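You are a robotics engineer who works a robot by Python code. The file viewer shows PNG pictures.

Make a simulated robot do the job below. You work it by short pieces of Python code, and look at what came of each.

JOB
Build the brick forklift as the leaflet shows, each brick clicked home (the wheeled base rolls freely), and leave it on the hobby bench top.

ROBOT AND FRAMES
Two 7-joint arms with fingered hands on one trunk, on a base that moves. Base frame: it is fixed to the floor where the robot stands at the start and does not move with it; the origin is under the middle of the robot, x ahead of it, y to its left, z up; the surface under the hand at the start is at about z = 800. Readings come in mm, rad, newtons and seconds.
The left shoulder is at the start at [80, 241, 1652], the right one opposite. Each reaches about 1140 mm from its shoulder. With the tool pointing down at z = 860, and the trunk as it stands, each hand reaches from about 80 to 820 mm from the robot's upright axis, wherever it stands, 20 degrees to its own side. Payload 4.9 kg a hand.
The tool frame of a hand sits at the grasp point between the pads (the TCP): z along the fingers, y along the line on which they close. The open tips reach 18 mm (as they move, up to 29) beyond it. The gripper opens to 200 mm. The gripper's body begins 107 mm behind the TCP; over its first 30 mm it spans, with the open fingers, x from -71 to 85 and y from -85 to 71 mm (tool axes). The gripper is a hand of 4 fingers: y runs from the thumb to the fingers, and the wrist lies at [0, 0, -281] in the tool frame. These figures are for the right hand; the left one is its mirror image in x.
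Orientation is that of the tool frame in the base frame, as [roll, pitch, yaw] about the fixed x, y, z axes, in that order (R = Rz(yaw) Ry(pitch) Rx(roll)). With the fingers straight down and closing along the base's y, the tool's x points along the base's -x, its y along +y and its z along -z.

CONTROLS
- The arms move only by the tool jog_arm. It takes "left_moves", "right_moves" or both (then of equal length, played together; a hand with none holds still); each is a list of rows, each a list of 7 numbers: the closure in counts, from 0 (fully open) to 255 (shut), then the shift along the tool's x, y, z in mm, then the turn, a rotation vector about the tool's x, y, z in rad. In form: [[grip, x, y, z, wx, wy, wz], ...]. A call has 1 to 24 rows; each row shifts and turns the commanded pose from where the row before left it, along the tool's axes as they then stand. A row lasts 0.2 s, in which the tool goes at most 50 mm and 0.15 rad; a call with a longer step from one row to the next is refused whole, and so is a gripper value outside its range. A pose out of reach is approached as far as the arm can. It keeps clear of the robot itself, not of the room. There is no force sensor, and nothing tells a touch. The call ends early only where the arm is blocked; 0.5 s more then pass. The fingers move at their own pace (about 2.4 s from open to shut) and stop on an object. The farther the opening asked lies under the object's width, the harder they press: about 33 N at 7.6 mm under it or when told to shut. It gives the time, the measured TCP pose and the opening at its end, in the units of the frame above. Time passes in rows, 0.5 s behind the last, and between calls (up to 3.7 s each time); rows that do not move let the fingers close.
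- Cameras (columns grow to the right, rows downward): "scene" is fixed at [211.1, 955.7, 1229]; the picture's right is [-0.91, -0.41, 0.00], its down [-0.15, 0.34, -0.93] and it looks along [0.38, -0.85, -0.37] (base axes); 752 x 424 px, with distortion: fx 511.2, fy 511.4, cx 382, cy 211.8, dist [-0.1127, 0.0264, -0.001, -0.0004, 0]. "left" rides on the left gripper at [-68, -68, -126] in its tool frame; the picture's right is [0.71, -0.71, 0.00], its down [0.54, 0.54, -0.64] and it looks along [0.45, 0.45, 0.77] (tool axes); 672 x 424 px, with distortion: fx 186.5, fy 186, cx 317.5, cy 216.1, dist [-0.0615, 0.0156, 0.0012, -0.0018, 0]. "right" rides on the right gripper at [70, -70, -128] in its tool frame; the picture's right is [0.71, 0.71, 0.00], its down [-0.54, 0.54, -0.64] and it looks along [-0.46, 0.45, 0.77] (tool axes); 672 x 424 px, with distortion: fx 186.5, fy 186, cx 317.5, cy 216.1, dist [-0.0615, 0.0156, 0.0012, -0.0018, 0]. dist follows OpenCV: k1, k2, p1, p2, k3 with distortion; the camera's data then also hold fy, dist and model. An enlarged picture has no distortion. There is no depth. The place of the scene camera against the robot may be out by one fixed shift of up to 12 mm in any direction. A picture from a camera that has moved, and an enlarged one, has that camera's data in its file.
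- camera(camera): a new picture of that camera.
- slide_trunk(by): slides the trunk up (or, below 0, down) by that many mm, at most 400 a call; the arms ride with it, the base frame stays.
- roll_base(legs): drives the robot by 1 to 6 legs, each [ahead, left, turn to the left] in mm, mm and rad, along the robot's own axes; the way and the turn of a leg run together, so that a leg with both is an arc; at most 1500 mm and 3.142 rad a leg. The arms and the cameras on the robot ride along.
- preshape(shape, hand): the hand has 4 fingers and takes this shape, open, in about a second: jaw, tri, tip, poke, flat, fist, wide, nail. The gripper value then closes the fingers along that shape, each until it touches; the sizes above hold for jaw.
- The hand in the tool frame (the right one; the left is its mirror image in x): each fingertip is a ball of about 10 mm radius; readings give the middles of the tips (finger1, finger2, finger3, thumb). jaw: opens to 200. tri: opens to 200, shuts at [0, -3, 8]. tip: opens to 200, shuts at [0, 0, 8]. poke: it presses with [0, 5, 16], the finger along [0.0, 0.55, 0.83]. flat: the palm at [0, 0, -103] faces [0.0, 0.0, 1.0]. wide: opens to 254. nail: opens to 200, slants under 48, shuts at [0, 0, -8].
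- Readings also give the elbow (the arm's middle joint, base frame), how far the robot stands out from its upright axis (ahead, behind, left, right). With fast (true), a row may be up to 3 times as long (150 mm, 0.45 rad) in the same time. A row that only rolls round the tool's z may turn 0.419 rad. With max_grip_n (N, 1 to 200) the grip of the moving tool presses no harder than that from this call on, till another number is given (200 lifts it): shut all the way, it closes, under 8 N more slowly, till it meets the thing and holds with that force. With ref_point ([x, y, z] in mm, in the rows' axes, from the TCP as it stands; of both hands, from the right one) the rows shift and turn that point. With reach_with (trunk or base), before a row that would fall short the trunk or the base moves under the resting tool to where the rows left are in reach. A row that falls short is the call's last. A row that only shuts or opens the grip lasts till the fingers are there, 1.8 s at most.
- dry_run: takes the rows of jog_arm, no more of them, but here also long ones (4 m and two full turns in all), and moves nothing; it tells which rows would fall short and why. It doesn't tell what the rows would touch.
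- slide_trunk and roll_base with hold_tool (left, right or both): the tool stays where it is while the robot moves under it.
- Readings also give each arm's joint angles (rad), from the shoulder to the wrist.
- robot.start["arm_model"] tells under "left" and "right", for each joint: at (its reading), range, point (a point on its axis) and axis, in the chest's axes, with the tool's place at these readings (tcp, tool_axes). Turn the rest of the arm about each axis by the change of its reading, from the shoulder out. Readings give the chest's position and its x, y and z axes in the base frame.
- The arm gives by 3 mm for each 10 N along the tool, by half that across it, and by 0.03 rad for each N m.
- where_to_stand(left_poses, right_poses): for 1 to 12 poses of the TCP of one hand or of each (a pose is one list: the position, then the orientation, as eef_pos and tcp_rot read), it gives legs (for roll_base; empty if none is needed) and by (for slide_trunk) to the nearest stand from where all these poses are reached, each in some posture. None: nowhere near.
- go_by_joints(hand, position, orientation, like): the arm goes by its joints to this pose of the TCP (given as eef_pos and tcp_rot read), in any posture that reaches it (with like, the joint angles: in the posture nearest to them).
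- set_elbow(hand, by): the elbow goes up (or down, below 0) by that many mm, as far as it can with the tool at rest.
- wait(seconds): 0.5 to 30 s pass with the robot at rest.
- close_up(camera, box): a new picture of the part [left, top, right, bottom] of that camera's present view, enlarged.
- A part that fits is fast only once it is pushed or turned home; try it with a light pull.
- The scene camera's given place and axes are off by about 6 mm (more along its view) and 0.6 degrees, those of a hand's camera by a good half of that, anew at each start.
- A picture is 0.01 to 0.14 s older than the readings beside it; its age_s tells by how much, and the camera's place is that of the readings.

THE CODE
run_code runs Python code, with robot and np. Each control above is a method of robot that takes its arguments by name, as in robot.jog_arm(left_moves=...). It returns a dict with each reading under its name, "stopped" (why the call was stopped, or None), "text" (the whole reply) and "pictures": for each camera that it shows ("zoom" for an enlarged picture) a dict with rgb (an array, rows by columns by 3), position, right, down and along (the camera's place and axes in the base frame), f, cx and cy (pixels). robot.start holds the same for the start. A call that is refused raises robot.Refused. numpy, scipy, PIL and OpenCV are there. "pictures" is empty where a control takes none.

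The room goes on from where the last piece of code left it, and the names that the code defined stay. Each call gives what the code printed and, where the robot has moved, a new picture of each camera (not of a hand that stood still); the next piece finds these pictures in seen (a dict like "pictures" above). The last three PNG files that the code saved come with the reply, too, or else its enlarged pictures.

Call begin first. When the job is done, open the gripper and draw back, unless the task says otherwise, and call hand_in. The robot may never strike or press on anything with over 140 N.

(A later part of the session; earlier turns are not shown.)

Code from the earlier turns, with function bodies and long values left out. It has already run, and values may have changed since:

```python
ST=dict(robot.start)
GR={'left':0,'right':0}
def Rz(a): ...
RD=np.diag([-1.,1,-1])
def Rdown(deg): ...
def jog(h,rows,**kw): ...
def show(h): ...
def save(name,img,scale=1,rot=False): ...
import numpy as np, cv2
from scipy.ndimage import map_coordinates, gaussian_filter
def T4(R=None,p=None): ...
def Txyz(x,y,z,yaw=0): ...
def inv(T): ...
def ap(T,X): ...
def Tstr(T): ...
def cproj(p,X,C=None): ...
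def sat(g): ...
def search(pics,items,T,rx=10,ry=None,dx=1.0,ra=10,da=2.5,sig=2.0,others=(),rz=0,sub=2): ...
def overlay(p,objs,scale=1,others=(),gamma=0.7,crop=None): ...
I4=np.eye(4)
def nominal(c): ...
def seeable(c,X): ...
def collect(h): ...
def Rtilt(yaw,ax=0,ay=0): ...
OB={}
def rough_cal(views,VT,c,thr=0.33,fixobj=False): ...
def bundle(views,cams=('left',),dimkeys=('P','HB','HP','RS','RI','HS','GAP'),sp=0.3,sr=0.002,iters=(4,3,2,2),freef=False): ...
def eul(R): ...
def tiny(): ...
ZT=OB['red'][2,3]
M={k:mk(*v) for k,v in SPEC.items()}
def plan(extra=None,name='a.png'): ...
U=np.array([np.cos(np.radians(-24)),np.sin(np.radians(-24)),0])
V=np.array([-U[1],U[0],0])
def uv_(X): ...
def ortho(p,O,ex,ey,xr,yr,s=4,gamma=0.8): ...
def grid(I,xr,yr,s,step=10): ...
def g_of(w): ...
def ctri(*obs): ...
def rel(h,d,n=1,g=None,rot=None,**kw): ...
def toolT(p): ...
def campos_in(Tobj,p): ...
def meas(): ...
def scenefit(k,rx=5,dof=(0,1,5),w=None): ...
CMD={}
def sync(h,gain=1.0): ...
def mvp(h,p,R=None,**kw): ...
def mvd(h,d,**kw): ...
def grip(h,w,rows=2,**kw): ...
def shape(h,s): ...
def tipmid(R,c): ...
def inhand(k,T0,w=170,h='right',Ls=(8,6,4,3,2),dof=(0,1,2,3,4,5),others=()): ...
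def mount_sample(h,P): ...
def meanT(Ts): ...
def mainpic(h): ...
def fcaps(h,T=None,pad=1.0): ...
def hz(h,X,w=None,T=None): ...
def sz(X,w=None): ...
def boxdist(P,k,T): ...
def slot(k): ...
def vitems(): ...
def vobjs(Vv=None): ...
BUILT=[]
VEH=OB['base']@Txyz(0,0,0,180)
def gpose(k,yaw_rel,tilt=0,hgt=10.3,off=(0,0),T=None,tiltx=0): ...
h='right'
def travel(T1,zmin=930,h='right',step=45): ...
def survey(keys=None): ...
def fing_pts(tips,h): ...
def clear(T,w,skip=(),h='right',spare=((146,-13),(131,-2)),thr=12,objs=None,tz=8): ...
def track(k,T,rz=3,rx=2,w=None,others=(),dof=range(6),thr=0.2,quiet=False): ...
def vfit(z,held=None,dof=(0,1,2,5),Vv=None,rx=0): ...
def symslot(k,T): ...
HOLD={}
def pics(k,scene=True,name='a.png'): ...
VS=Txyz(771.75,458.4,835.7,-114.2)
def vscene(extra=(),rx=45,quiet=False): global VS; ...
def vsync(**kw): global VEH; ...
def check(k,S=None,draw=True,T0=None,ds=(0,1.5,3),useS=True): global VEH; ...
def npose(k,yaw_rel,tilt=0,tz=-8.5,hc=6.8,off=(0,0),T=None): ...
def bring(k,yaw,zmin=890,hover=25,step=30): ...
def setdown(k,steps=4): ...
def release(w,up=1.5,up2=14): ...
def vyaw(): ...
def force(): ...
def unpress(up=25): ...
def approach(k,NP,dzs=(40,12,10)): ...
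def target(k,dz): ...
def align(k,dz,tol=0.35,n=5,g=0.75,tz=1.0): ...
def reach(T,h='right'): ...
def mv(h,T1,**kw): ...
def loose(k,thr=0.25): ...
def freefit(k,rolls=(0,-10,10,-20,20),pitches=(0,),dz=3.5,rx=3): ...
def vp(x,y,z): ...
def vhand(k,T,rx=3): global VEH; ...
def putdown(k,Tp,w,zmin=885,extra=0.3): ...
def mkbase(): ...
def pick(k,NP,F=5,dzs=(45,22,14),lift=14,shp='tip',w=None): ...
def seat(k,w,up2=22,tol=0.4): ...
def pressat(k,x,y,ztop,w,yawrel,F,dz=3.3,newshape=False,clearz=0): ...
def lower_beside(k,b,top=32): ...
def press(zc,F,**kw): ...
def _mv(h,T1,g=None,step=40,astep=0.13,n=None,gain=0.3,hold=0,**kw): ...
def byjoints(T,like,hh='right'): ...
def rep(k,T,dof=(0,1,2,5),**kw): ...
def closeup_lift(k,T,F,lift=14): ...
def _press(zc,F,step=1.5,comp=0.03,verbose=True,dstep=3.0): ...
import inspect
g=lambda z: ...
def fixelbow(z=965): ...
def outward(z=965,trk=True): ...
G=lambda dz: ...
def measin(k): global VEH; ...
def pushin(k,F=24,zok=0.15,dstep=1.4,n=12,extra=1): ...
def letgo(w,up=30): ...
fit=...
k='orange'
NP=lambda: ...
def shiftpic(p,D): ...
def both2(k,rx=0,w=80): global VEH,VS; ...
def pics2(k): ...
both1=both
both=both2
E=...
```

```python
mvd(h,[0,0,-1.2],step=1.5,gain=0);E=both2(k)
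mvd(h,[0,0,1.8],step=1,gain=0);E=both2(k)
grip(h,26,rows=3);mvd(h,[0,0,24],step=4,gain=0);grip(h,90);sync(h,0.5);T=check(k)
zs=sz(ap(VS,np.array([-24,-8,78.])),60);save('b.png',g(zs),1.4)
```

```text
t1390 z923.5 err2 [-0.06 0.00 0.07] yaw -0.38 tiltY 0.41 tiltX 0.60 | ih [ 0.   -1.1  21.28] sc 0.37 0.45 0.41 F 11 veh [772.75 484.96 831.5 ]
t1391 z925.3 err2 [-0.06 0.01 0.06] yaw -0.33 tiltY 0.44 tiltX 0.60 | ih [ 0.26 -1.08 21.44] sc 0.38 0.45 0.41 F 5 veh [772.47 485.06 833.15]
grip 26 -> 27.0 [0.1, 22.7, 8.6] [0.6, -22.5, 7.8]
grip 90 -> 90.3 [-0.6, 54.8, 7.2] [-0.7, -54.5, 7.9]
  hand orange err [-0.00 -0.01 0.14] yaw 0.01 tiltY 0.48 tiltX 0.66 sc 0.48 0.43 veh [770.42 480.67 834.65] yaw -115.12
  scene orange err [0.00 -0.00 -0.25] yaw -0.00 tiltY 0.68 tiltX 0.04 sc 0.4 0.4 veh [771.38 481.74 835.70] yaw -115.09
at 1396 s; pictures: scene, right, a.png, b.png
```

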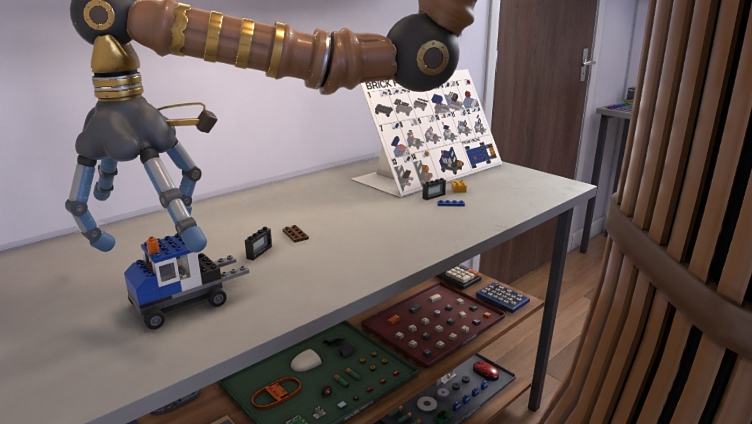

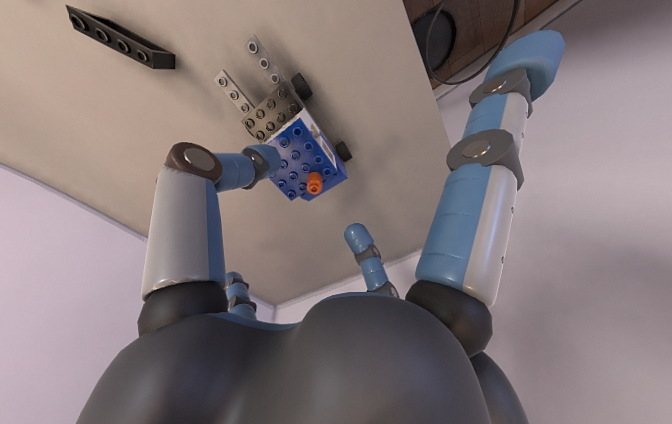

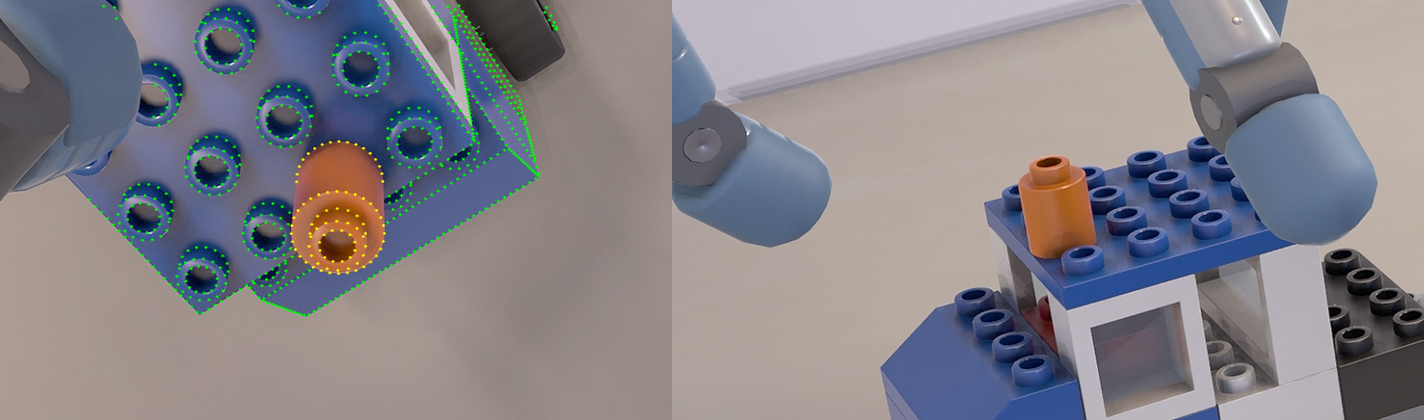

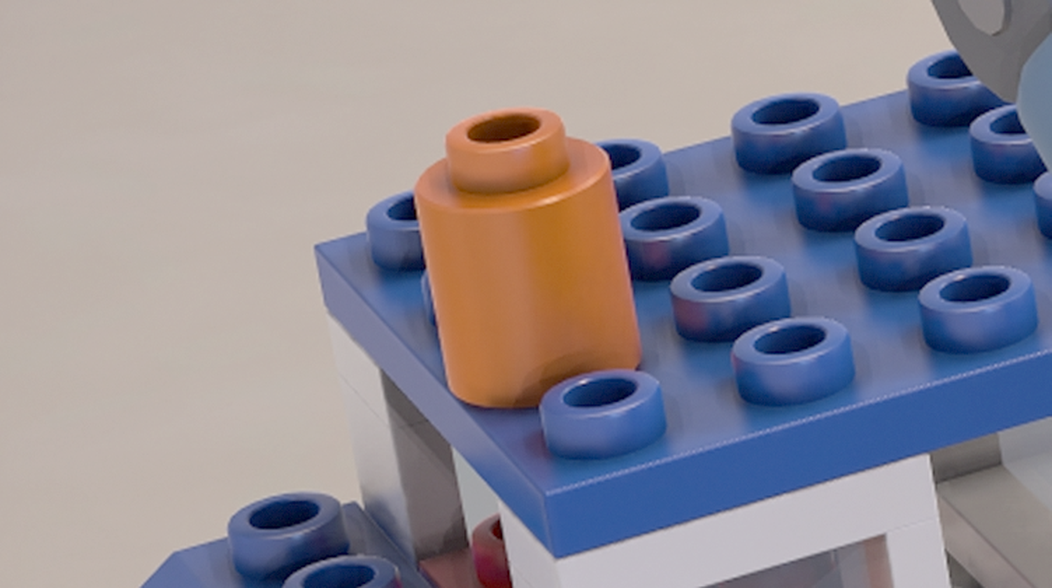

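```python
BUILT.append('orange');OB.pop('orange');both=both1
k='blkwinA';NP=lambda:gpose(k,90,0,30)
print(clear(NP(),78,(k,),spare=((146,-13),(130,0),(116,7)),thr=25))
mvd(h,[0,0,970-CMD[h][2,3]],step=15);grip(h,78,rows=2,max_grip_n=200)
travel(T4(None,[0,0,70])@NP(),zmin=970,step=35);show(h)
def LP(x,y,z,az=-115,th=55,back=0,up=0):
    """left poke pose: press point at vehicle (x,y,z); the hand leans toward azimuth az (vehicle frame) by th"""
    d=VEH[:3,:3]@np.array([np.cos(np.radians(az)),np.sin(np.radians(az)),0]);t=np.radians(th);e=np.array([0,0,1.])
    zt=-(np.sin(t)*d+np.cos(t)*e);yt=np.cos(t)*d-np.sin(t)*e;R=np.c_[np.cross(yt,zt),yt,zt]
    c=vp(x,y,z)+e*up-zt*back      # c: middle of the fingertip ball
    return T4(R,c-R@LTIP)
LTIP=np.array([0,-0.5,7.7])
Tl=LP(0,-16,82);print(Tl,reach(Tl,'left'))
print(robot.where_to_stand(left_poses=[[float(a) for a in T_[:3,3]]+eul(T_[:3,:3]) for T_ in(Tl,LP(0,-16,82,back=150,up=40))])['text'])
show('left');print(CMD['left'],GR)
```

```text
{'s+:table': 20.6, 's-:table': 20.6}
grip 78 -> 77.7 [0.3, 47.9, 7.7] [0.3, -47.6, 8.2]
right [770.1 275.4 910.6] [0.32 0.57 3.19] open 77.7 q [ 0.19  0.05 -0.03  1.75  0.01 -1.8  -1.36] t 1401.7
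[[ -0.77  -0.37   0.53 751.7 ]
 [ -0.64   0.44  -0.63 492.52]
 [  0.    -0.82  -0.57 920.66]
 [  0.     0.     0.     1.  ]] 710.1718540709769
legs: []
by: -100.0
left [-41.2 692.9 777.6] [ -0.15   0.29 -65.81] open 29.9 q [ 0.09 -1.04  0.39  1.93  0.4  -0.97 -0.53] t 1401.7
[[ -0.41   0.91  -0.   -42.4 ]
 [  0.91   0.41   0.   695.  ]
 [  0.    -0.    -1.   776.1 ]
 [  0.     0.     0.     1.  ]] {'left': 215.0, 'right': 156}
at 1402 s; pictures: scene, right
```

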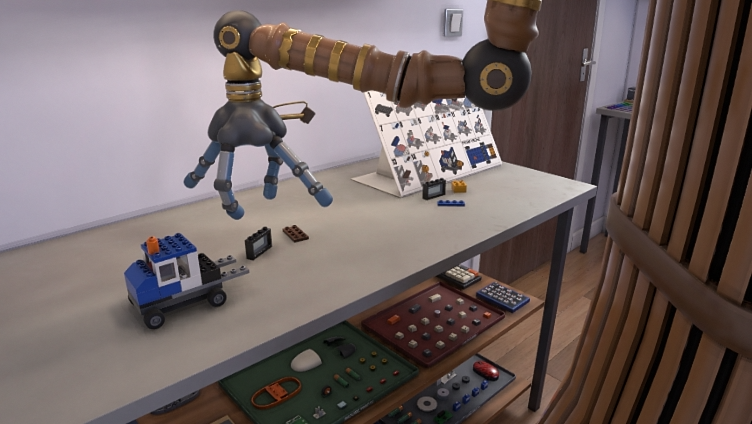

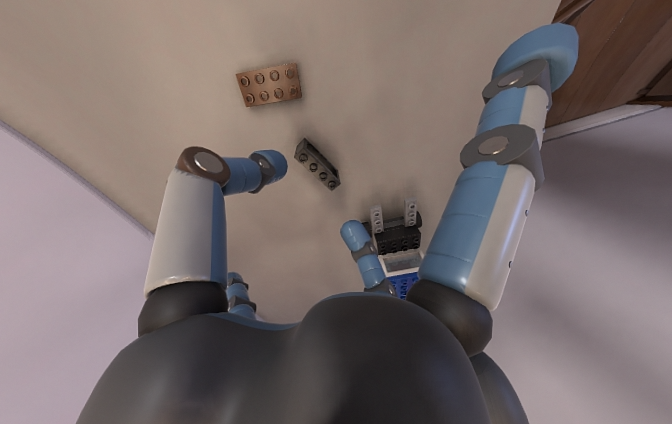

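```python
PL=lambda T_:[float(a) for a in T_[:3,3]]+eul(T_[:3,:3])
for az in(-100,-115,-130):
    for th in(45,55,65):
        o=[]
        for b,u in((0,0),(0,30),(80,30),(150,40)):
            t=robot.where_to_stand(left_poses=[PL(LP(0,-16,82,az,th,b,u))]);o.append((t.get('legs'),t.get('by')))
        print(az,th,o)
print(robot.start['arm_model']['left']['range'],ST['left_elbow'])
r=robot.camera(camera='left');save('a.png',r['pictures']['left']['rgb'])
```

```text
-100 45 [([], 0.0), ([], 0.0), ([], 0.0), ([], 0.0)]
-100 55 [([], 0.0), ([], 0.0), ([], 0.0), ([], 0.0)]
-100 65 [([], 0.0), ([], 0.0), ([], 0.0), ([], 0.0)]
-115 45 [([], 0.0), ([], 0.0), ([], 0.0), ([], 0.0)]
-115 55 [([], -100.0), ([], 0.0), ([], 0.0), ([], 0.0)]
-115 65 [([], -100.0), ([], -100.0), ([], 0.0), ([], 0.0)]
-130 45 [([], -100.0), ([], -100.0), ([], 0.0), ([], 0.0)]
-130 55 [([], -100.0), ([], -100.0), ([], 0.0), ([], 0.0)]
-130 65 [([], -200.0), ([], -100.0), ([], -100.0), ([], 0.0)]
[[-1.8675, 1.8675], [-1.15192, 2.16421], [-2.56563, 2.56563], [0.03491, 2.56563], [-2.86234, 2.86234], [-2.00713, 2.00713], [-3.00197, 3.00197]] [-212.1, 418.2, 1324.8]
at 1402 s; pictures: scene, a.png
```

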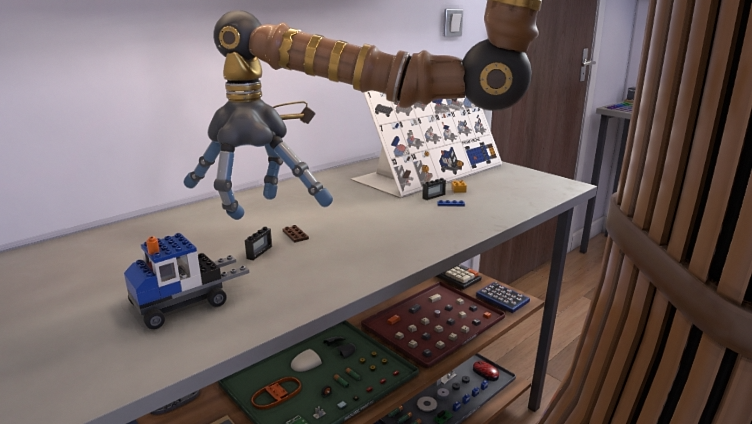

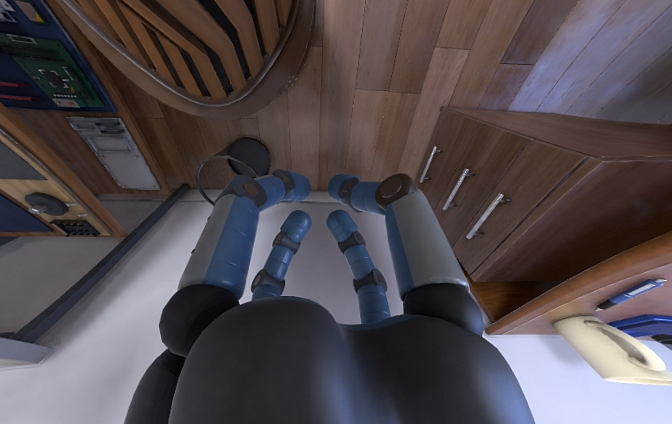

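```python
L='left';sync(L,1.0)
mvp(L,[80,740,900],step=35)
mvp(L,[300,740,1020],Rdown(-20),step=35,astep=0.12);show(L)
shape(L,'poke');print(ST['left_fingertips'],ST['left_opening'],ST['left_shape'])
jog(L,[[GR[L],0,0,0,0,0,0]]*3);print(ST['left_fingertips'],ST['left_opening'],ST['left_elbow']);show(h)
```

```text
left [ 298.4  742.4 1021.8] [  0.09   0.11 -20.43] open 29.9 q [-0.08 -0.46  0.24  2.46  0.12 -2.01  0.7 ] t 1406.6
[[-32.7, -0.3, -38.1], [-0.1, 31.3, -37.4], [33.3, -0.4, -38.1], [0.5, 5.1, 5.9]] 0.0 poke
[[-34.4, -0.5, -37.4], [-0.5, 33.2, -38.6], [33.5, 0.1, -37.7], [0.3, 0.1, 7.9]] 0.0 [-41.8, 542.7, 1162.9]
right [770.1 275.5 910.4] [0.32 0.34 3.24] open 77.7 q [ 0.19  0.04 -0.03  1.75  0.01 -1.8  -1.36] t 1409.0
at 1409 s; pictures: scene, left
```

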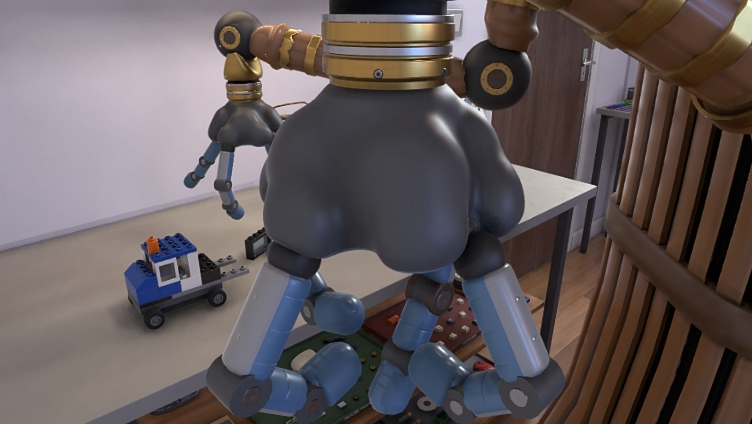

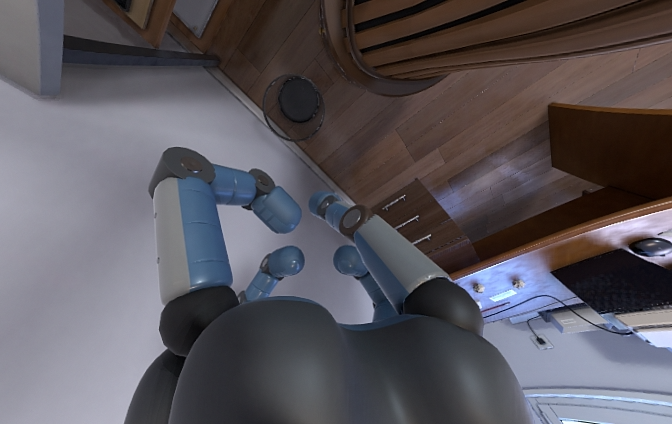

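```python
mvp(L,[80,740,900],Rdown(-50),step=35,astep=0.12);mvp(L,[-42,695,790],Rdown(-66),step=35);show(L)
PR=lambda Ts:(lambda t:(t.get('legs'),t.get('by')))(robot.where_to_stand(right_poses=[PL(T_) for T_ in Ts]))
def UV(u,v,z=0): return u*U+v*V+np.array([0,0,z])
print(U,V)
yU=np.degrees(np.arctan2(U[1],U[0]))
for v in(600,680,740):
    Vn=T4(Rz(np.radians(yU+180)),UV(545,v,834.6))
    o=[]
    for yw,tilt in((yU,33),(yU,-33),(yU-180,33),(yU-180,-33)):
        R=Rtilt(yw,0,tilt)
        if -R[:,2]@U<0: o.append((round(yw),tilt,PR([T4(R,ap(Vn,np.array([100,0,z_])))  for z_ in(20,60)])))
    o.append(PR([T4(Rdown(yU),ap(Vn,np.array([56,0,z_]))) for z_ in(60,100,150)]))
    print(v,Vn[:2,3],o)
# bench edge near there
z=sz(UV(358,680,800),420);im=g(z).copy()
import cv2
for v in range(480,900,20):
    p=cproj(z,UV(358,v,ZT))[0];cv2.circle(im,(int(p[0]),int(p[1])),2,(255,0,0),-1)
save('a.png',im,1.5);print(ST['stands out'])
```

```text
left [-41.8 693.3 789.1] [ -0.03  -0.11 -65.87] open 0.0 q [-0.02 -1.09  0.37  1.96  0.41 -0.94 -0.41] t 1413.3
[ 0.91 -0.41  0.  ] [0.41 0.91 0.  ]
600 [741.92 326.46] [(-24, -33, ([], 0.0)), (-204, 33, ([], 0.0)), ([], 0.0)]
680 [774.46 399.54] [(-24, -33, ([], 0.0)), (-204, 33, ([], 0.0)), ([], 0.0)]
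740 [798.87 454.35] [(-24, -33, ([], 0.0)), (-204, 33, ([], 0.0)), ([], 0.0)]
[697.0, 383.0, 509.0, 411.0]
at 1413 s; pictures: scene, left, a.png
```

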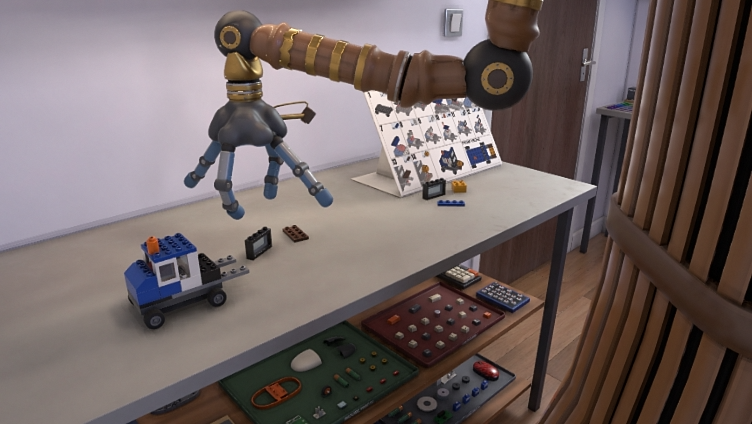

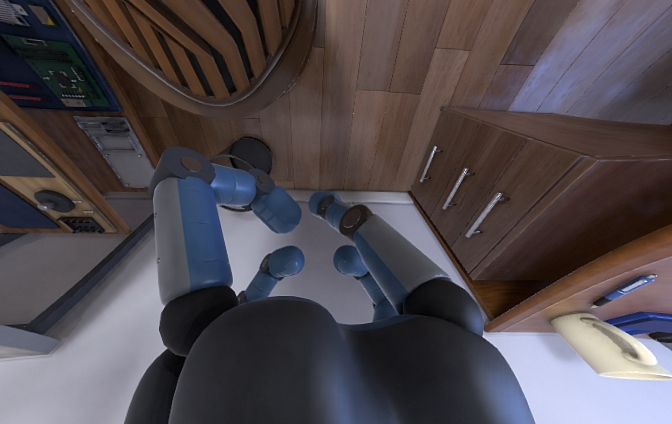

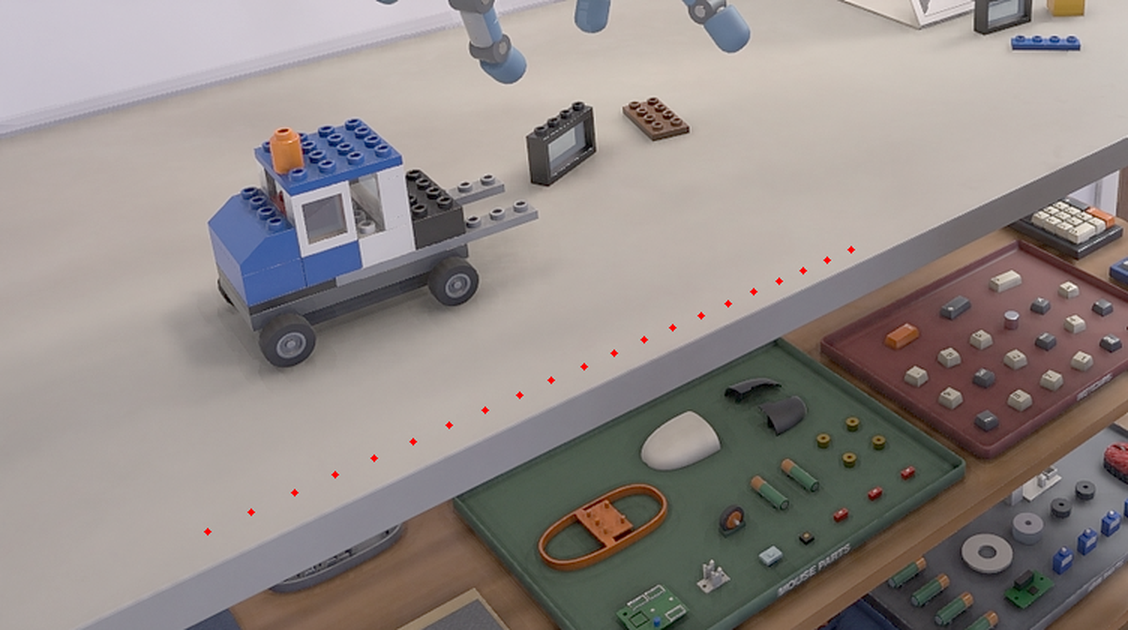

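```python
pts=[]
for vc in(300,480,650,820):
    z=sz(UV(345,vc,ZT),220);G_=gaussian_filter(z['rgb'].astype(float).mean(2),1.0)
    for v in np.arange(vc-60,vc+61,30):
        us=np.arange(322,372,0.25);P=np.array([cproj(z,UV(u,v,ZT))[0] for u in us])
        I=map_coordinates(G_,[P[:,1],P[:,0]],order=1);d=np.gradient(I);j=np.argmax(d);pts.append((v,us[j],d[j]))
pts=np.array(pts);print(np.round(pts,1))
EDGE=np.polyfit(pts[:,0],pts[:,1],1);print(EDGE);tiny()
```

```text
[[240.  347.2   7.7]
 [270.  346.5   7. ]
 [300.  346.    6.8]
 [330.  345.2   7.3]
 [360.  344.8   7. ]
 [420.  343.5   6. ]
 [450.  342.8   5.5]
 [480.  342.    4.8]
 [510.  341.2   5.1]
 [540.  340.8   4.6]
 [590.  339.8   4. ]
 [620.  339.2   4.1]
 [650.  337.2   3.9]
 [680.  336.5   3.8]
 [710.  336.    3.7]
 [760.  335.    3.8]
 [790.  334.2   3.9]
 [820.  333.5   3.4]
 [850.  333.    3.1]
 [880.  332.5   2.7]]
[ -0.02 353.27]
at 1413 s; pictures: z.png
```

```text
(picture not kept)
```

```python
Nn=(U-EDGE[0]*V);Nn/=np.linalg.norm(Nn);E0=EDGE[1]*U@Nn;Vv_=np.array([-Nn[1],Nn[0],0]);yN=np.degrees(np.arctan2(Nn[1],Nn[0]));print(Nn,E0,yN)
def EP(d,v,z=0): return (E0+d)*Nn+v*Vv_+np.array([0,0,z])   # d: distance in from the front edge
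def hclear(T,tips,parts,Vv,thr=15,loose={}):
    F=fing_pts(tips,'right');res={}
    palm=[(np.array([r*np.cos(a),r*np.sin(a),-118.]),15) for r in(0,25,50) for a in np.arange(0,6.28,0.5)]
    for nm,f in zip(('s+','f','s-','t','palm','cam'),list(F)+[palm,[(np.array([72,-72,-132.]),22)]]):
        P=ap(T,np.array([c for c,r in f]));rr=np.array([r for c,r in f])
        for n,To in [(n,Vv@slot(n)) for n in parts]+list(loose.items()): res[nm,n]=(boxdist(P,n,To)-rr).min()
        res[nm,'bench']=(np.hypot(np.maximum(E0-P@Nn,0),np.maximum(P[:,2]-ZT,0))-rr).min()
    return {a+':'+b:round(float(d),1) for (a,b),d in res.items() if d<thr}
CAB=['slope','wwinA','wwinB','wwin4','blue44','orange','blk24'];MAST=['blkwinA','blkwinB','blue14']
print([ (np.round(c),round(r,1)) for c,r in fing_pts([[121,0,4],[0,35,-7],[-121,0,4],[0,-35,-7]],'right')[0]][::3])
for d in(170,185,200):
  Vn=T4(Rz(np.radians(yN+180)),EP(d,700,834.6))
  for tilt in(28,33,38):
    R=Rtilt(yN,0,-tilt);c=ap(Vn,np.array([104,0,24.3]));T=T4(R,c+7*R[:,2]);o={}
    for s_,z_ in((121,4),(130,-2),(146,-13)):
        for a,b in hclear(T,[[s_,0,z_],[0,35,-7],[-s_,0,z_],[0,-35,-7]],CAB+MAST,Vn).items(): o[a]=min(o.get(a,99),b)
    print('brown',d,tilt,o)
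    c=ap(Vn,np.array([98,0,12.8+13]));T=T4(R,c-8*R[:,2]);o={}
    for s_,z_ in((117,7),(130,-2),(146,-13)):
        for a,b in hclear(T,[[s_,0,z_],[0,24,8],[-s_,0,z_],[0,-24,8]],CAB+MAST,Vn).items(): o[a]=min(o.get(a,99),b)
    print('   yellow',d,tilt,o)
```

```text
[ 0.92 -0.38  0.  ] 353.16530546805836 -22.63374326267855
[(array([121.,   0.,   4.]), 10.5), (array([120.,   0., -10.]), 13), (array([119.,   0., -25.]), 13), (array([114.,   0., -40.]), 12), (array([109.,   0., -56.]), 12), (array([100.,   0., -71.]), np.float64(12.6)), (array([ 86.,   0., -85.]), np.float64(12.9)), (array([ 71.,   0., -99.]), 13), (array([  57.,    0., -113.]), 13)]
brown 170 28 {'s-:wwinA': 5.8, 's-:wwinB': 5.8, 's-:wwin4': 9.6, 's-:blue44': -10.5, 's-:orange': -7.6, 's-:blkwinB': 8.4, 's-:blue14': 2.5}
   yellow 170 28 {'s-:wwinA': 10.5, 's-:wwinB': 10.5, 's-:wwin4': 14.3, 's-:blue44': -3.5, 's-:orange': -6.2, 's-:blue14': 12.1}
brown 170 33 {'s-:wwinA': 10.1, 's-:wwinB': 10.1, 's-:wwin4': 12.3, 's-:blue44': -4.2, 's-:orange': -2.3, 's-:blkwinB': 7.3, 's-:blue14': 2.2}
   yellow 170 33 {'s-:blue44': 5.2, 's-:orange': 4.7, 's-:blkwinB': 14.8, 's-:blue14': 9.8}
brown 170 38 {'s+:bench': 12.1, 's-:blue44': 5.0, 's-:orange': 5.4, 's-:blkwinB': 7.2, 's-:blue14': 1.7}
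   yellow 170 38 {'s+:bench': 10.3, 's-:blue44': 13.5, 's-:orange': 12.4, 's-:blkwinB': 13.9, 's-:blue14': 8.7}
brown 185 28 {'s+:bench': 10.2, 's-:wwinA': 5.8, 's-:wwinB': 5.8, 's-:wwin4': 9.6, 's-:blue44': -10.5, 's-:orange': -7.6, 's-:blkwinB': 8.4, 's-:blue14': 2.5}
   yellow 185 28 {'s+:bench': 6.7, 's-:wwinA': 10.5, 's-:wwinB': 10.5, 's-:wwin4': 14.3, 's-:blue44': -3.5, 's-:orange': -6.2, 's-:blue14': 12.1}
brown 185 33 {'s+:bench': 4.0, 's-:wwinA': 10.1, 's-:wwinB': 10.1, 's-:wwin4': 12.3, 's-:blue44': -4.2, 's-:orange': -2.3, 's-:blkwinB': 7.3, 's-:blue14': 2.2}
   yellow 185 33 {'s+:bench': 1.2, 's-:blue44': 5.2, 's-:orange': 4.7, 's-:blkwinB': 14.8, 's-:blue14': 9.8}
brown 185 38 {'s+:bench': -2.9, 's-:blue44': 5.0, 's-:orange': 5.4, 's-:blkwinB': 7.2, 's-:blue14': 1.7}
   yellow 185 38 {'s+:bench': -4.7, 's-:blue44': 13.5, 's-:orange': 12.4, 's-:blkwinB': 13.9, 's-:blue14': 8.7}
brown 200 28 {'s+:bench': -4.8, 's-:wwinA': 5.8, 's-:wwinB': 5.8, 's-:wwin4': 9.6, 's-:blue44': -10.5, 's-:orange': -7.6, 's-:blkwinB': 8.4, 's-:blue14': 2.5}
   yellow 200 28 {'s+:bench': -6.3, 's-:wwinA': 10.5, 's-:wwinB': 10.5, 's-:wwin4': 14.3, 's-:blue44': -3.5, 's-:orange': -6.2, 's-:blue14': 12.1}
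brown 200 33 {'s+:bench': -10.5, 's-:wwinA': 10.1, 's-:wwinB': 10.1, 's-:wwin4': 12.3, 's-:blue44': -4.2, 's-:orange': -2.3, 's-:blkwinB': 7.3, 's-:blue14': 2.2}
   yellow 200 33 {'s+:bench': -11.3, 's-:blue44': 5.2, 's-:orange': 4.7, 's-:blkwinB': 14.8, 's-:blue14': 9.8}
brown 200 38 {'s+:bench': -12.3, 's-:blue44': 5.0, 's-:orange': 5.4, 's-:blkwinB': 7.2, 's-:blue14': 1.7}
   yellow 200 38 {'s+:bench': -13.0, 's-:blue44': 13.5, 's-:orange': 12.4, 's-:blkwinB': 13.9, 's-:blue14': 8.7}
at 1413 s; pictures: none, as the robot has not moved
```

```python
P=nominal('scene');r=robot.camera(camera='scene')['pictures']['scene']
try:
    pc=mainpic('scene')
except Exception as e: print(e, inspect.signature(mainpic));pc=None
for px in((608,215),(622,150),(636,90),(603,260)):
    z=sz(EP(0,400,800),900) if pc is None else pc
    o=np.array(r['position']);d=np.array(r['along'])+np.array(r['right'])*(px[0]-382)/511*1.025+np.array(r['down'])*(px[1]-212)/511*1.025
    c=np.array([145.5,336.7]);t=(c-o[:2])@d[:2]/(d[:2]@d[:2]);q=o+t*d;print(px,'radius',np.linalg.norm(q[:2]-c).round(),'z',q[2].round())
for v in(-50,50,150,500,560,620,700,760,820):
    R=Rtilt(yN,0,-42);R2=Rtilt(yN-180,0,42)
    print(v,EP(52,v)[:2].round(),PR([T4(R,EP(52,v,z_)) for z_ in(815,900)]),PR([T4(R2,EP(52,v,z_)) for z_ in(815,900)]),PR([T4(Rdown(yN),EP(52,v,815))]))
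mvd(h,[0,0,40],step=20);shape(h,'tri');print(ST[h+'_fingertips']);grip(h,40,rows=4);print(ST[h+'_fingertips'])
```

```text
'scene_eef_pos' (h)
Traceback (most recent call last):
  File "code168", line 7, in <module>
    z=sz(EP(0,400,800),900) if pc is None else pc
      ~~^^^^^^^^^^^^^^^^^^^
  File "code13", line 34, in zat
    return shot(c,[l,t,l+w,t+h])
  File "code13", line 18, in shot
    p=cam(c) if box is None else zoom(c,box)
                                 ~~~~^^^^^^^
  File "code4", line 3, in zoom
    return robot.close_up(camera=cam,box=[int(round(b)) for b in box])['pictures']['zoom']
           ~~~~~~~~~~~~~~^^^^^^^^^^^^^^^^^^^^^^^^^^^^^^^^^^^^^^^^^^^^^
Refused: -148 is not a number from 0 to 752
at 1413 s; pictures: none, as the robot has not moved
```

```python
for px in((608,215),(622,150),(636,90),(603,260)):
    o=np.array(r['position']);d=np.array(r['along'])+np.array(r['right'])*(px[0]-382)/511*1.025+np.array(r['down'])*(px[1]-212)/511*1.025
    c=np.array([145.5,336.7]);t=(c-o[:2])@d[:2]/(d[:2]@d[:2]);q=o+t*d;print(px,'radius',np.linalg.norm(q[:2]-c).round(),'z',q[2].round())
for v in(-50,50,150,500,560,620,700,760,820):
    R=Rtilt(yN,0,-42);R2=Rtilt(yN-180,0,42)
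    print(v,EP(52,v)[:2].round(),PR([T4(R,EP(52,v,z_)) for z_ in(815,900)]),PR([T4(R2,EP(52,v,z_)) for z_ in(815,900)]),PR([T4(Rdown(yN),EP(52,v,815))]))
mvd(h,[0,0,40],step=20);shape(h,'tri');print(ST[h+'_fingertips']);grip(h,40,rows=4);print(ST[h+'_fingertips'])
```

```text
(608, 215) radius 47.0 z 1001.0
(622, 150) radius 45.0 z 1081.0
(636, 90) radius 42.0 z 1149.0
(603, 260) radius 43.0 z 940.0
-50 [ 355. -202.] ([], 0.0) ([], 0.0) ([], 0.0)
50 [ 393. -110.] ([], 100.0) ([], 0.0) ([], 0.0)
150 [432. -17.] ([], 0.0) ([], 0.0) ([], 0.0)
500 [566. 306.] ([[-75.0, 0.0, 0.0]], 0.0) ([], 0.0) ([], 0.0)
560 [589. 361.] ([[-75.0, 0.0, 0.0]], 0.0) ([], 0.0) ([], 0.0)
620 [613. 416.] ([], 0.0) ([], 0.0) ([], 0.0)
700 [643. 490.] ([], -100.0) ([], -100.0) ([], 0.0)
760 [666. 546.] ([], -100.0) ([], -100.0) ([], -100.0)
820 [690. 601.] ([], -200.0) ([], -200.0) ([], -200.0)
[[111.0, 1.3, 7.9], [0.1, 107.7, 9.2], [-111.4, -0.9, 8.3], [-0.1, -109.2, 7.7]]
grip 40 -> 40.2 [-0.4, 30.2, 7.1] [-0.2, -30.5, 7.7]
[[30.1, -0.1, 8.4], [-0.4, 30.2, 7.1], [-29.6, 0.1, 8.4], [-0.2, -30.5, 7.7]]
at 1419 s; pictures: scene, right
```

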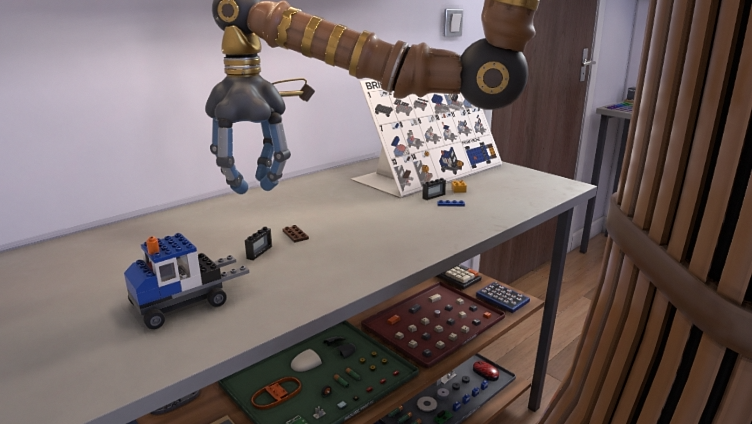

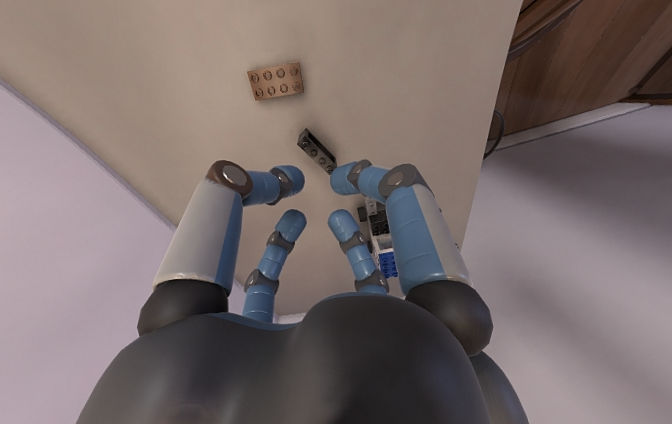

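```python
mvd(h,[0,0,985-CMD[h][2,3]],step=20);shape(h,'tip');grip(h,92,rows=3,max_grip_n=200)
vsync()
def vloc(rx=3,c=(0,0,40),w=210,dof=(0,1,2,5)):
    global VEH
    z2=hz(h,vp(*c),w);Vv,i=vfit([z2],None,rx=rx,dof=dof)
    if i['sc']<0.22: save('bad.png',overlay(z2,vobjs(Vv)));raise RuntimeError('poor vehicle fit')
    VEH=Vv;OB['base']=VEH;print('veh',Tstr(VEH),round(i['sc'],2),'tcp in veh',ap(inv(VEH),CMD[h][:3,3]));return z2
G=lambda dz:T4(Rdown(vyaw()+180),vp(-6,0,14+8+dz))
travel(G(110),zmin=975,step=35);show(h);vloc()
mv(h,G(50),step=12);vloc()
mv(h,G(15),step=8,gain=0);vloc()
mv(h,G(0),step=5,gain=0);z=vloc();show(h)
save('a.png',np.hstack([overlay(z,vobjs())[:420],g(sz(vp(0,0,40),260))]))
```

```text
grip 92 -> 91.0 [0.4, 55.5, 7.7] [0.5, -56.1, 8.5]
scene veh [771.53 481.64 835.70] yaw -115.08 til moved [-0.02  0.03] 0.42
right [774.  485.7 966.2] [-0.26  0.11 64.89] open 91.7 q [ 0.02  0.29 -0.28  1.59  0.08 -1.87 -2.  ] t 1426.4
veh [770.87 481.74 834.40] yaw -115.15 tiltY 0.00 tiltX 0.00 0.42 tcp in veh [ -5.05   0.83 132.08]
veh [772.40 480.71 834.04] yaw -115.16 tiltY 0.00 tiltX 0.00 0.42 tcp in veh [-5.96 -1.54 72.27]
veh [771.51 480.87 834.12] yaw -115.12 tiltY 0.00 tiltX 0.00 0.41 tcp in veh [-6.23  0.88 36.92]
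veh [771.29 480.34 834.69] yaw -115.05 tiltY 0.00 tiltX 0.00 0.38 tcp in veh [-6.58 -0.03 21.43]
right [774.1 487.2 856.1] [ 0.15 -0.11 65.01] open 91.7 q [ 0.01  0.27 -0.28  1.35  0.08 -1.61 -2.01] t 1431.1
at 1431 s; pictures: scene, right, a.png
```

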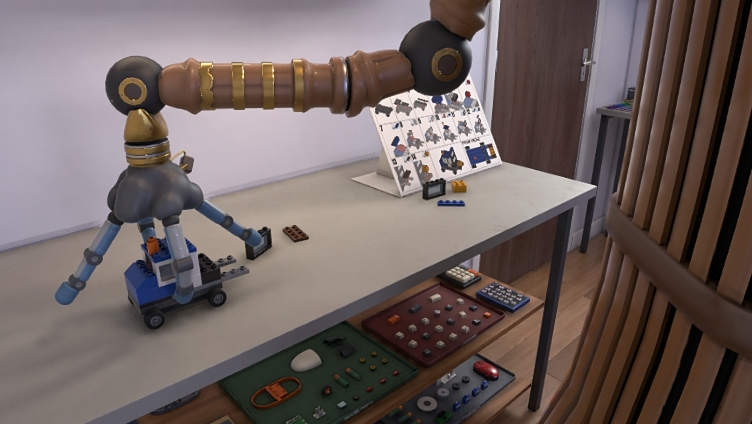

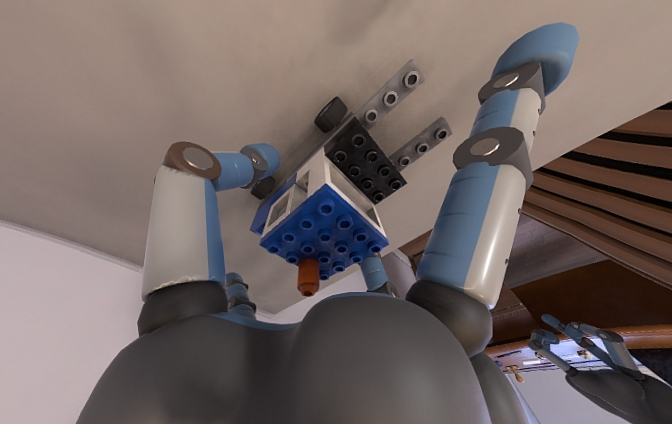

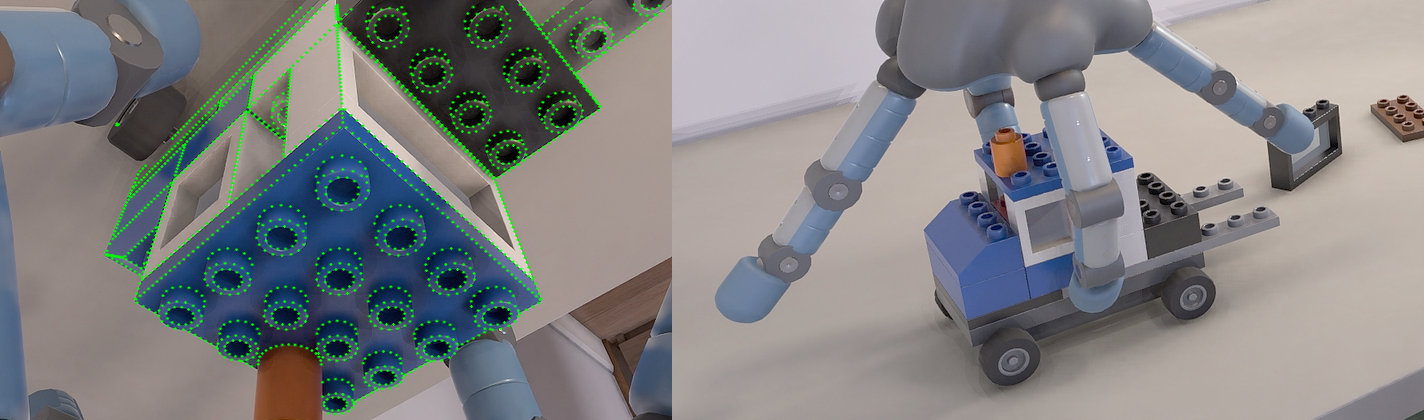

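```python
grip(h,0,rows=4,max_grip_n=12);vloc(rx=2.4);Th=inv(CMD[h])@VEH
mvd(h,[0,0,6],step=2,gain=0);VEH=CMD[h]@Th;z=vloc(rx=2.4,dof=range(6));Th=inv(CMD[h])@VEH;print(force(),ST[h+'_fingertips'])
save('a.png',np.hstack([overlay(z,vobjs())[:420],g(sz(vp(0,0,10),200))]))
```

```text
grip 0 -> 60.7 [-0.2, 39.2, 8.6] [0.0, -38.8, 7.8]
veh [771.97 480.71 835.17] yaw -115.18 tiltY 0.00 tiltX 0.00 0.42 tcp in veh [-5.95 -0.49 20.95]
veh [772.37 481.02 840.87] yaw -115.19 tiltY 1.71 tiltX 0.06 0.42 tcp in veh [-6.13 -0.7  21.08]
-6.070629271470125 [[117.1, 0.1, 6.4], [-0.2, 39.2, 8.6], [-117.8, 0.2, 6.0], [0.0, -38.8, 7.8]]
at 1434 s; pictures: scene, right, a.png
```

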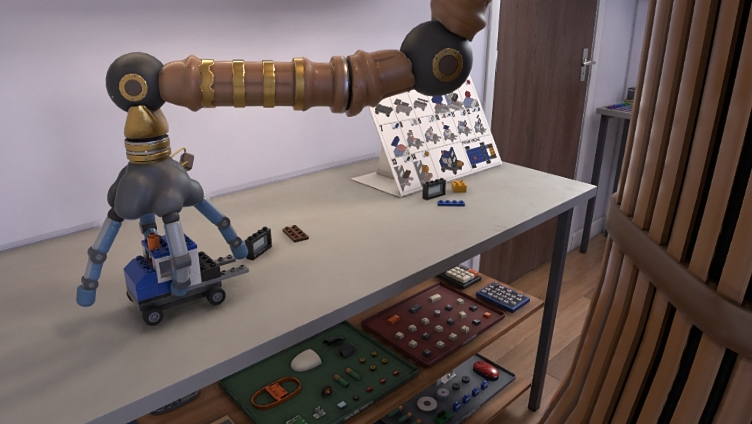

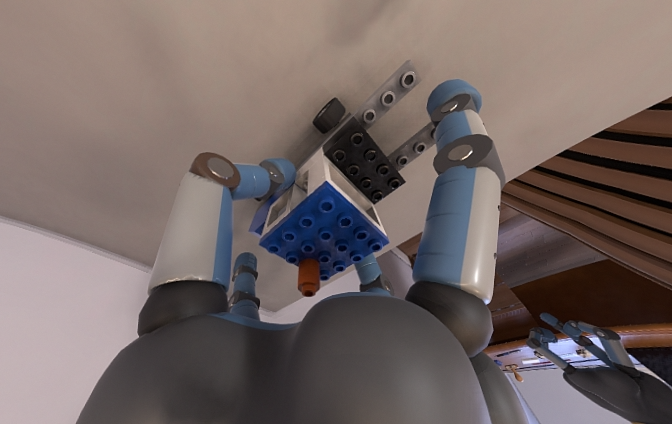

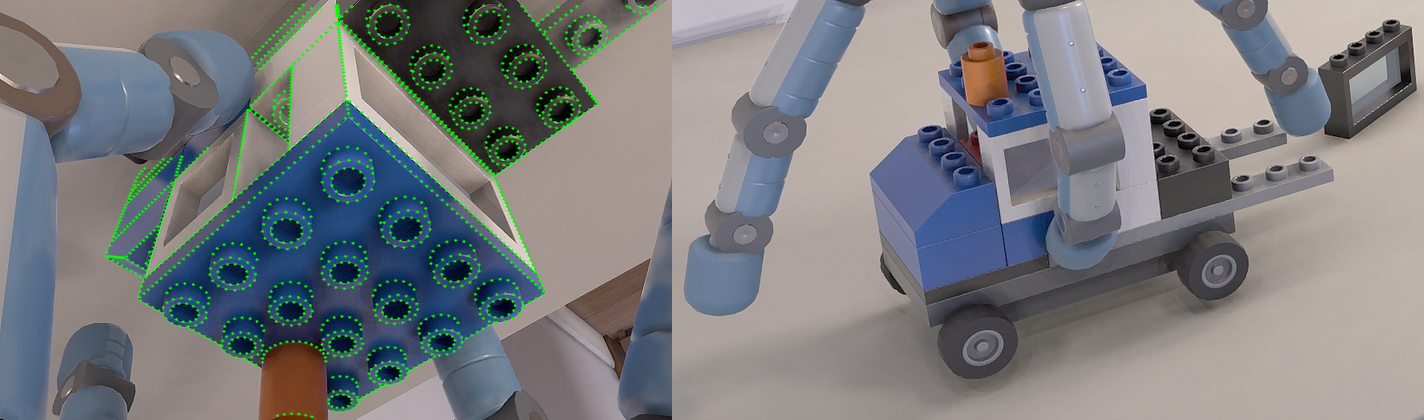

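```python
Vn=T4(Rz(np.radians(yN+180)),EP(158,670,834.7))
Gn=T4(Rdown(yN),ap(Vn,np.array([-6,0,0.])));Gn[2,3]=CMD[h][2,3]+1
Gm=Gn.copy();Gm[:2,3]=CMD[h][:2,3]
mv(h,Gm,astep=0.09,gain=0);VEH=CMD[h]@Th;vloc(rx=2.4,dof=range(6));Th=inv(CMD[h])@VEH
mv(h,Gn,step=10,gain=0);VEH=CMD[h]@Th;vloc(rx=2.4,dof=range(6));Th=inv(CMD[h])@VEH
mvd(h,[0,0,-7.5],step=1.5,gain=0);VEH=CMD[h]@Th;vloc(rx=2.4,dof=range(6));print(force())
grip(h,92,rows=3);VEH=Txyz(VEH[0,3],VEH[1,3],834.7,vyaw());vloc()
mvd(h,[0,0,110],step=12);show(h)
VS=Txyz(VEH[0,3]+0.4,VEH[1,3]+1,835.7,vyaw())
z=sz(ap(VS,np.array([0,0,30.])),230)
T,s=search([z],vitems(),VS,5,ry=5,dx=1.0,ra=0,sub=7,sig=1.2,rz=2);T,i=fit([z],vitems(),T,(0,1,2,5),Ls=(4,3,2,2));print(Tstr(T),i['sc'])
T,i=fit([z],vitems(),Txyz(T[0,3],T[1,3],835.7,np.degrees(np.arctan2(T[1,0],T[0,0]))),(0,1,5),Ls=(6,4,3,2,2));print(Tstr(T),i['sc']);VS=T
save('a.png',overlay(z,vobjs(VS)),1.5);print('edge distance',VS[:3,3]@Nn-E0)
```

```text
veh [768.73 487.74 841.87] yaw 157.29 tiltY 1.86 tiltX 0.06 0.42 tcp in veh [-6.15 -0.71 21.06]
veh [729.99 420.89 841.84] yaw 157.31 tiltY 2.20 tiltX 0.35 0.42 tcp in veh [-6.18 -0.47 21.07]
veh [729.69 421.06 834.46] yaw 157.27 tiltY 0.91 tiltX 0.32 0.42 tcp in veh [-6.05 -0.45 21.07]
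3.929370728529875
grip 92 -> 91.2 [0.3, 55.1, 8.4] [-0.1, -54.7, 7.8]
veh [729.46 421.26 834.04] yaw 157.37 tiltY 0.00 tiltX 0.00 0.42 tcp in veh [-6.   -0.46 21.58]
right [735.1 417.8 965.6] [  0.03  -0.06 -22.44] open 91.4 q [-0.07  0.12 -0.07  1.8   0.01 -1.92 -0.6 ] t 1446.3
[730.41 421.31 834.81] yaw 157.52 tiltY 0.00 tiltX 0.00 0.42454952036950305
[729.20 422.51 835.70] yaw 157.50 tiltY 0.00 tiltX 0.00 0.42194468084176573
edge distance 157.2733078001056
at 1446 s; pictures: scene, right, a.png
```

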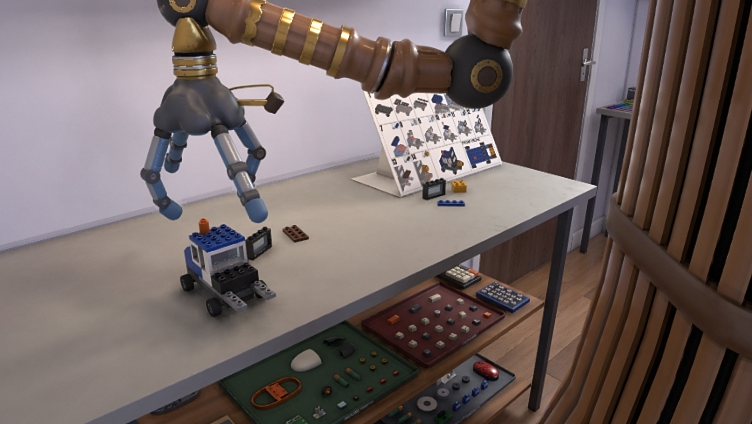

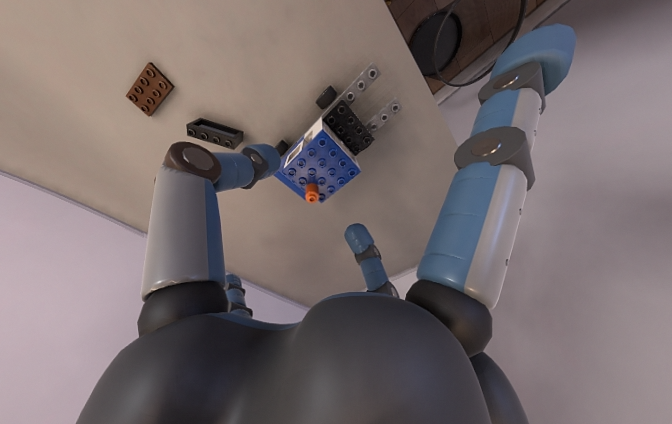

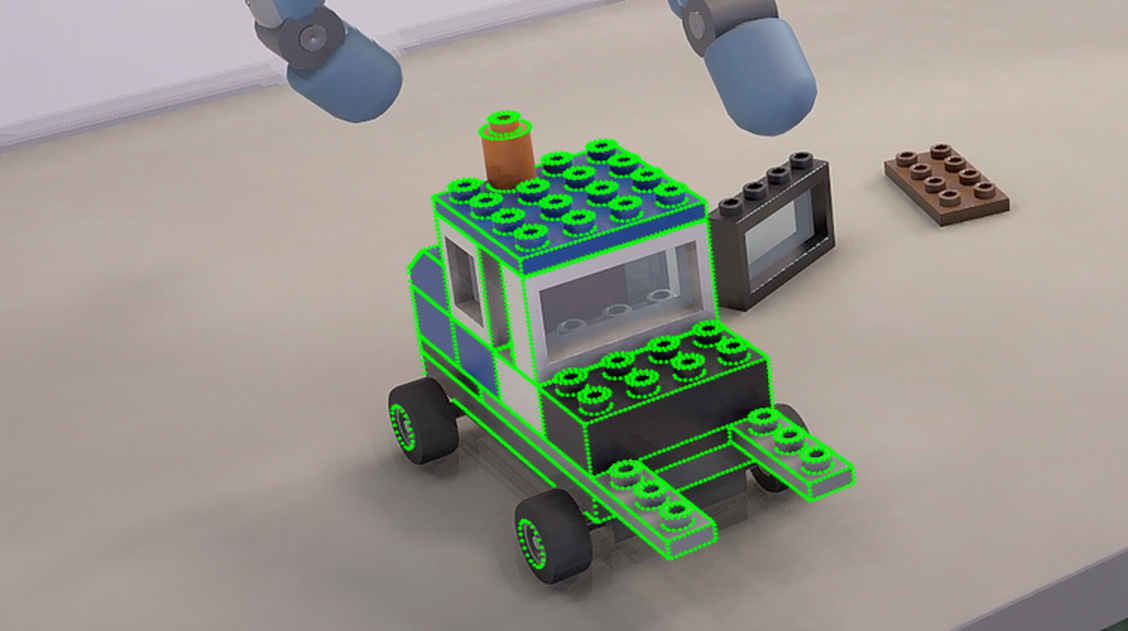

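```python
VS=Txyz(730.4,421.3,834.8,157.5);OFFS=np.array([-0.9,0,-0.5])
p=robot.camera(camera='left')['pictures']['left']
xs=np.arange(-1100,700,3.);ys=np.arange(1500,-300,-3.);X,Y=np.meshgrid(xs,ys)
D=np.stack([X,Y,0*X],-1)-np.array(p['position']);c=np.stack([D@np.array(p[a]) for a in('right','down','along')],-1)
ok=c[...,2]>50;a=c[...,0]/np.maximum(c[...,2],1);b=c[...,1]/np.maximum(c[...,2],1);r2=a*a+b*b;f=1-0.0615*r2+0.0156*r2*r2
u=317.5+186.5*a*f;v=216.1+186*b*f;ok&=(r2<5)
im=cv2.remap(p['rgb'],u.astype(np.float32),v.astype(np.float32),cv2.INTER_LINEAR)*ok[...,None];im=(255*(im/255.)**0.6).astype(np.uint8)
px=lambda x,y:(int((x+1100)/3),int((1500-y)/3))
for x,y,cc in((145.5,336.7,(255,0,0)),(73,304,(0,255,0)),(0,0,(0,0,255))): cv2.circle(im,px(x,y),int(400/3),cc,1)
cv2.circle(im,px(-42,693),5,(255,255,0),-1)
save('a.png',im,1.3)
```

```text
at 1446 s; pictures: a.png
```

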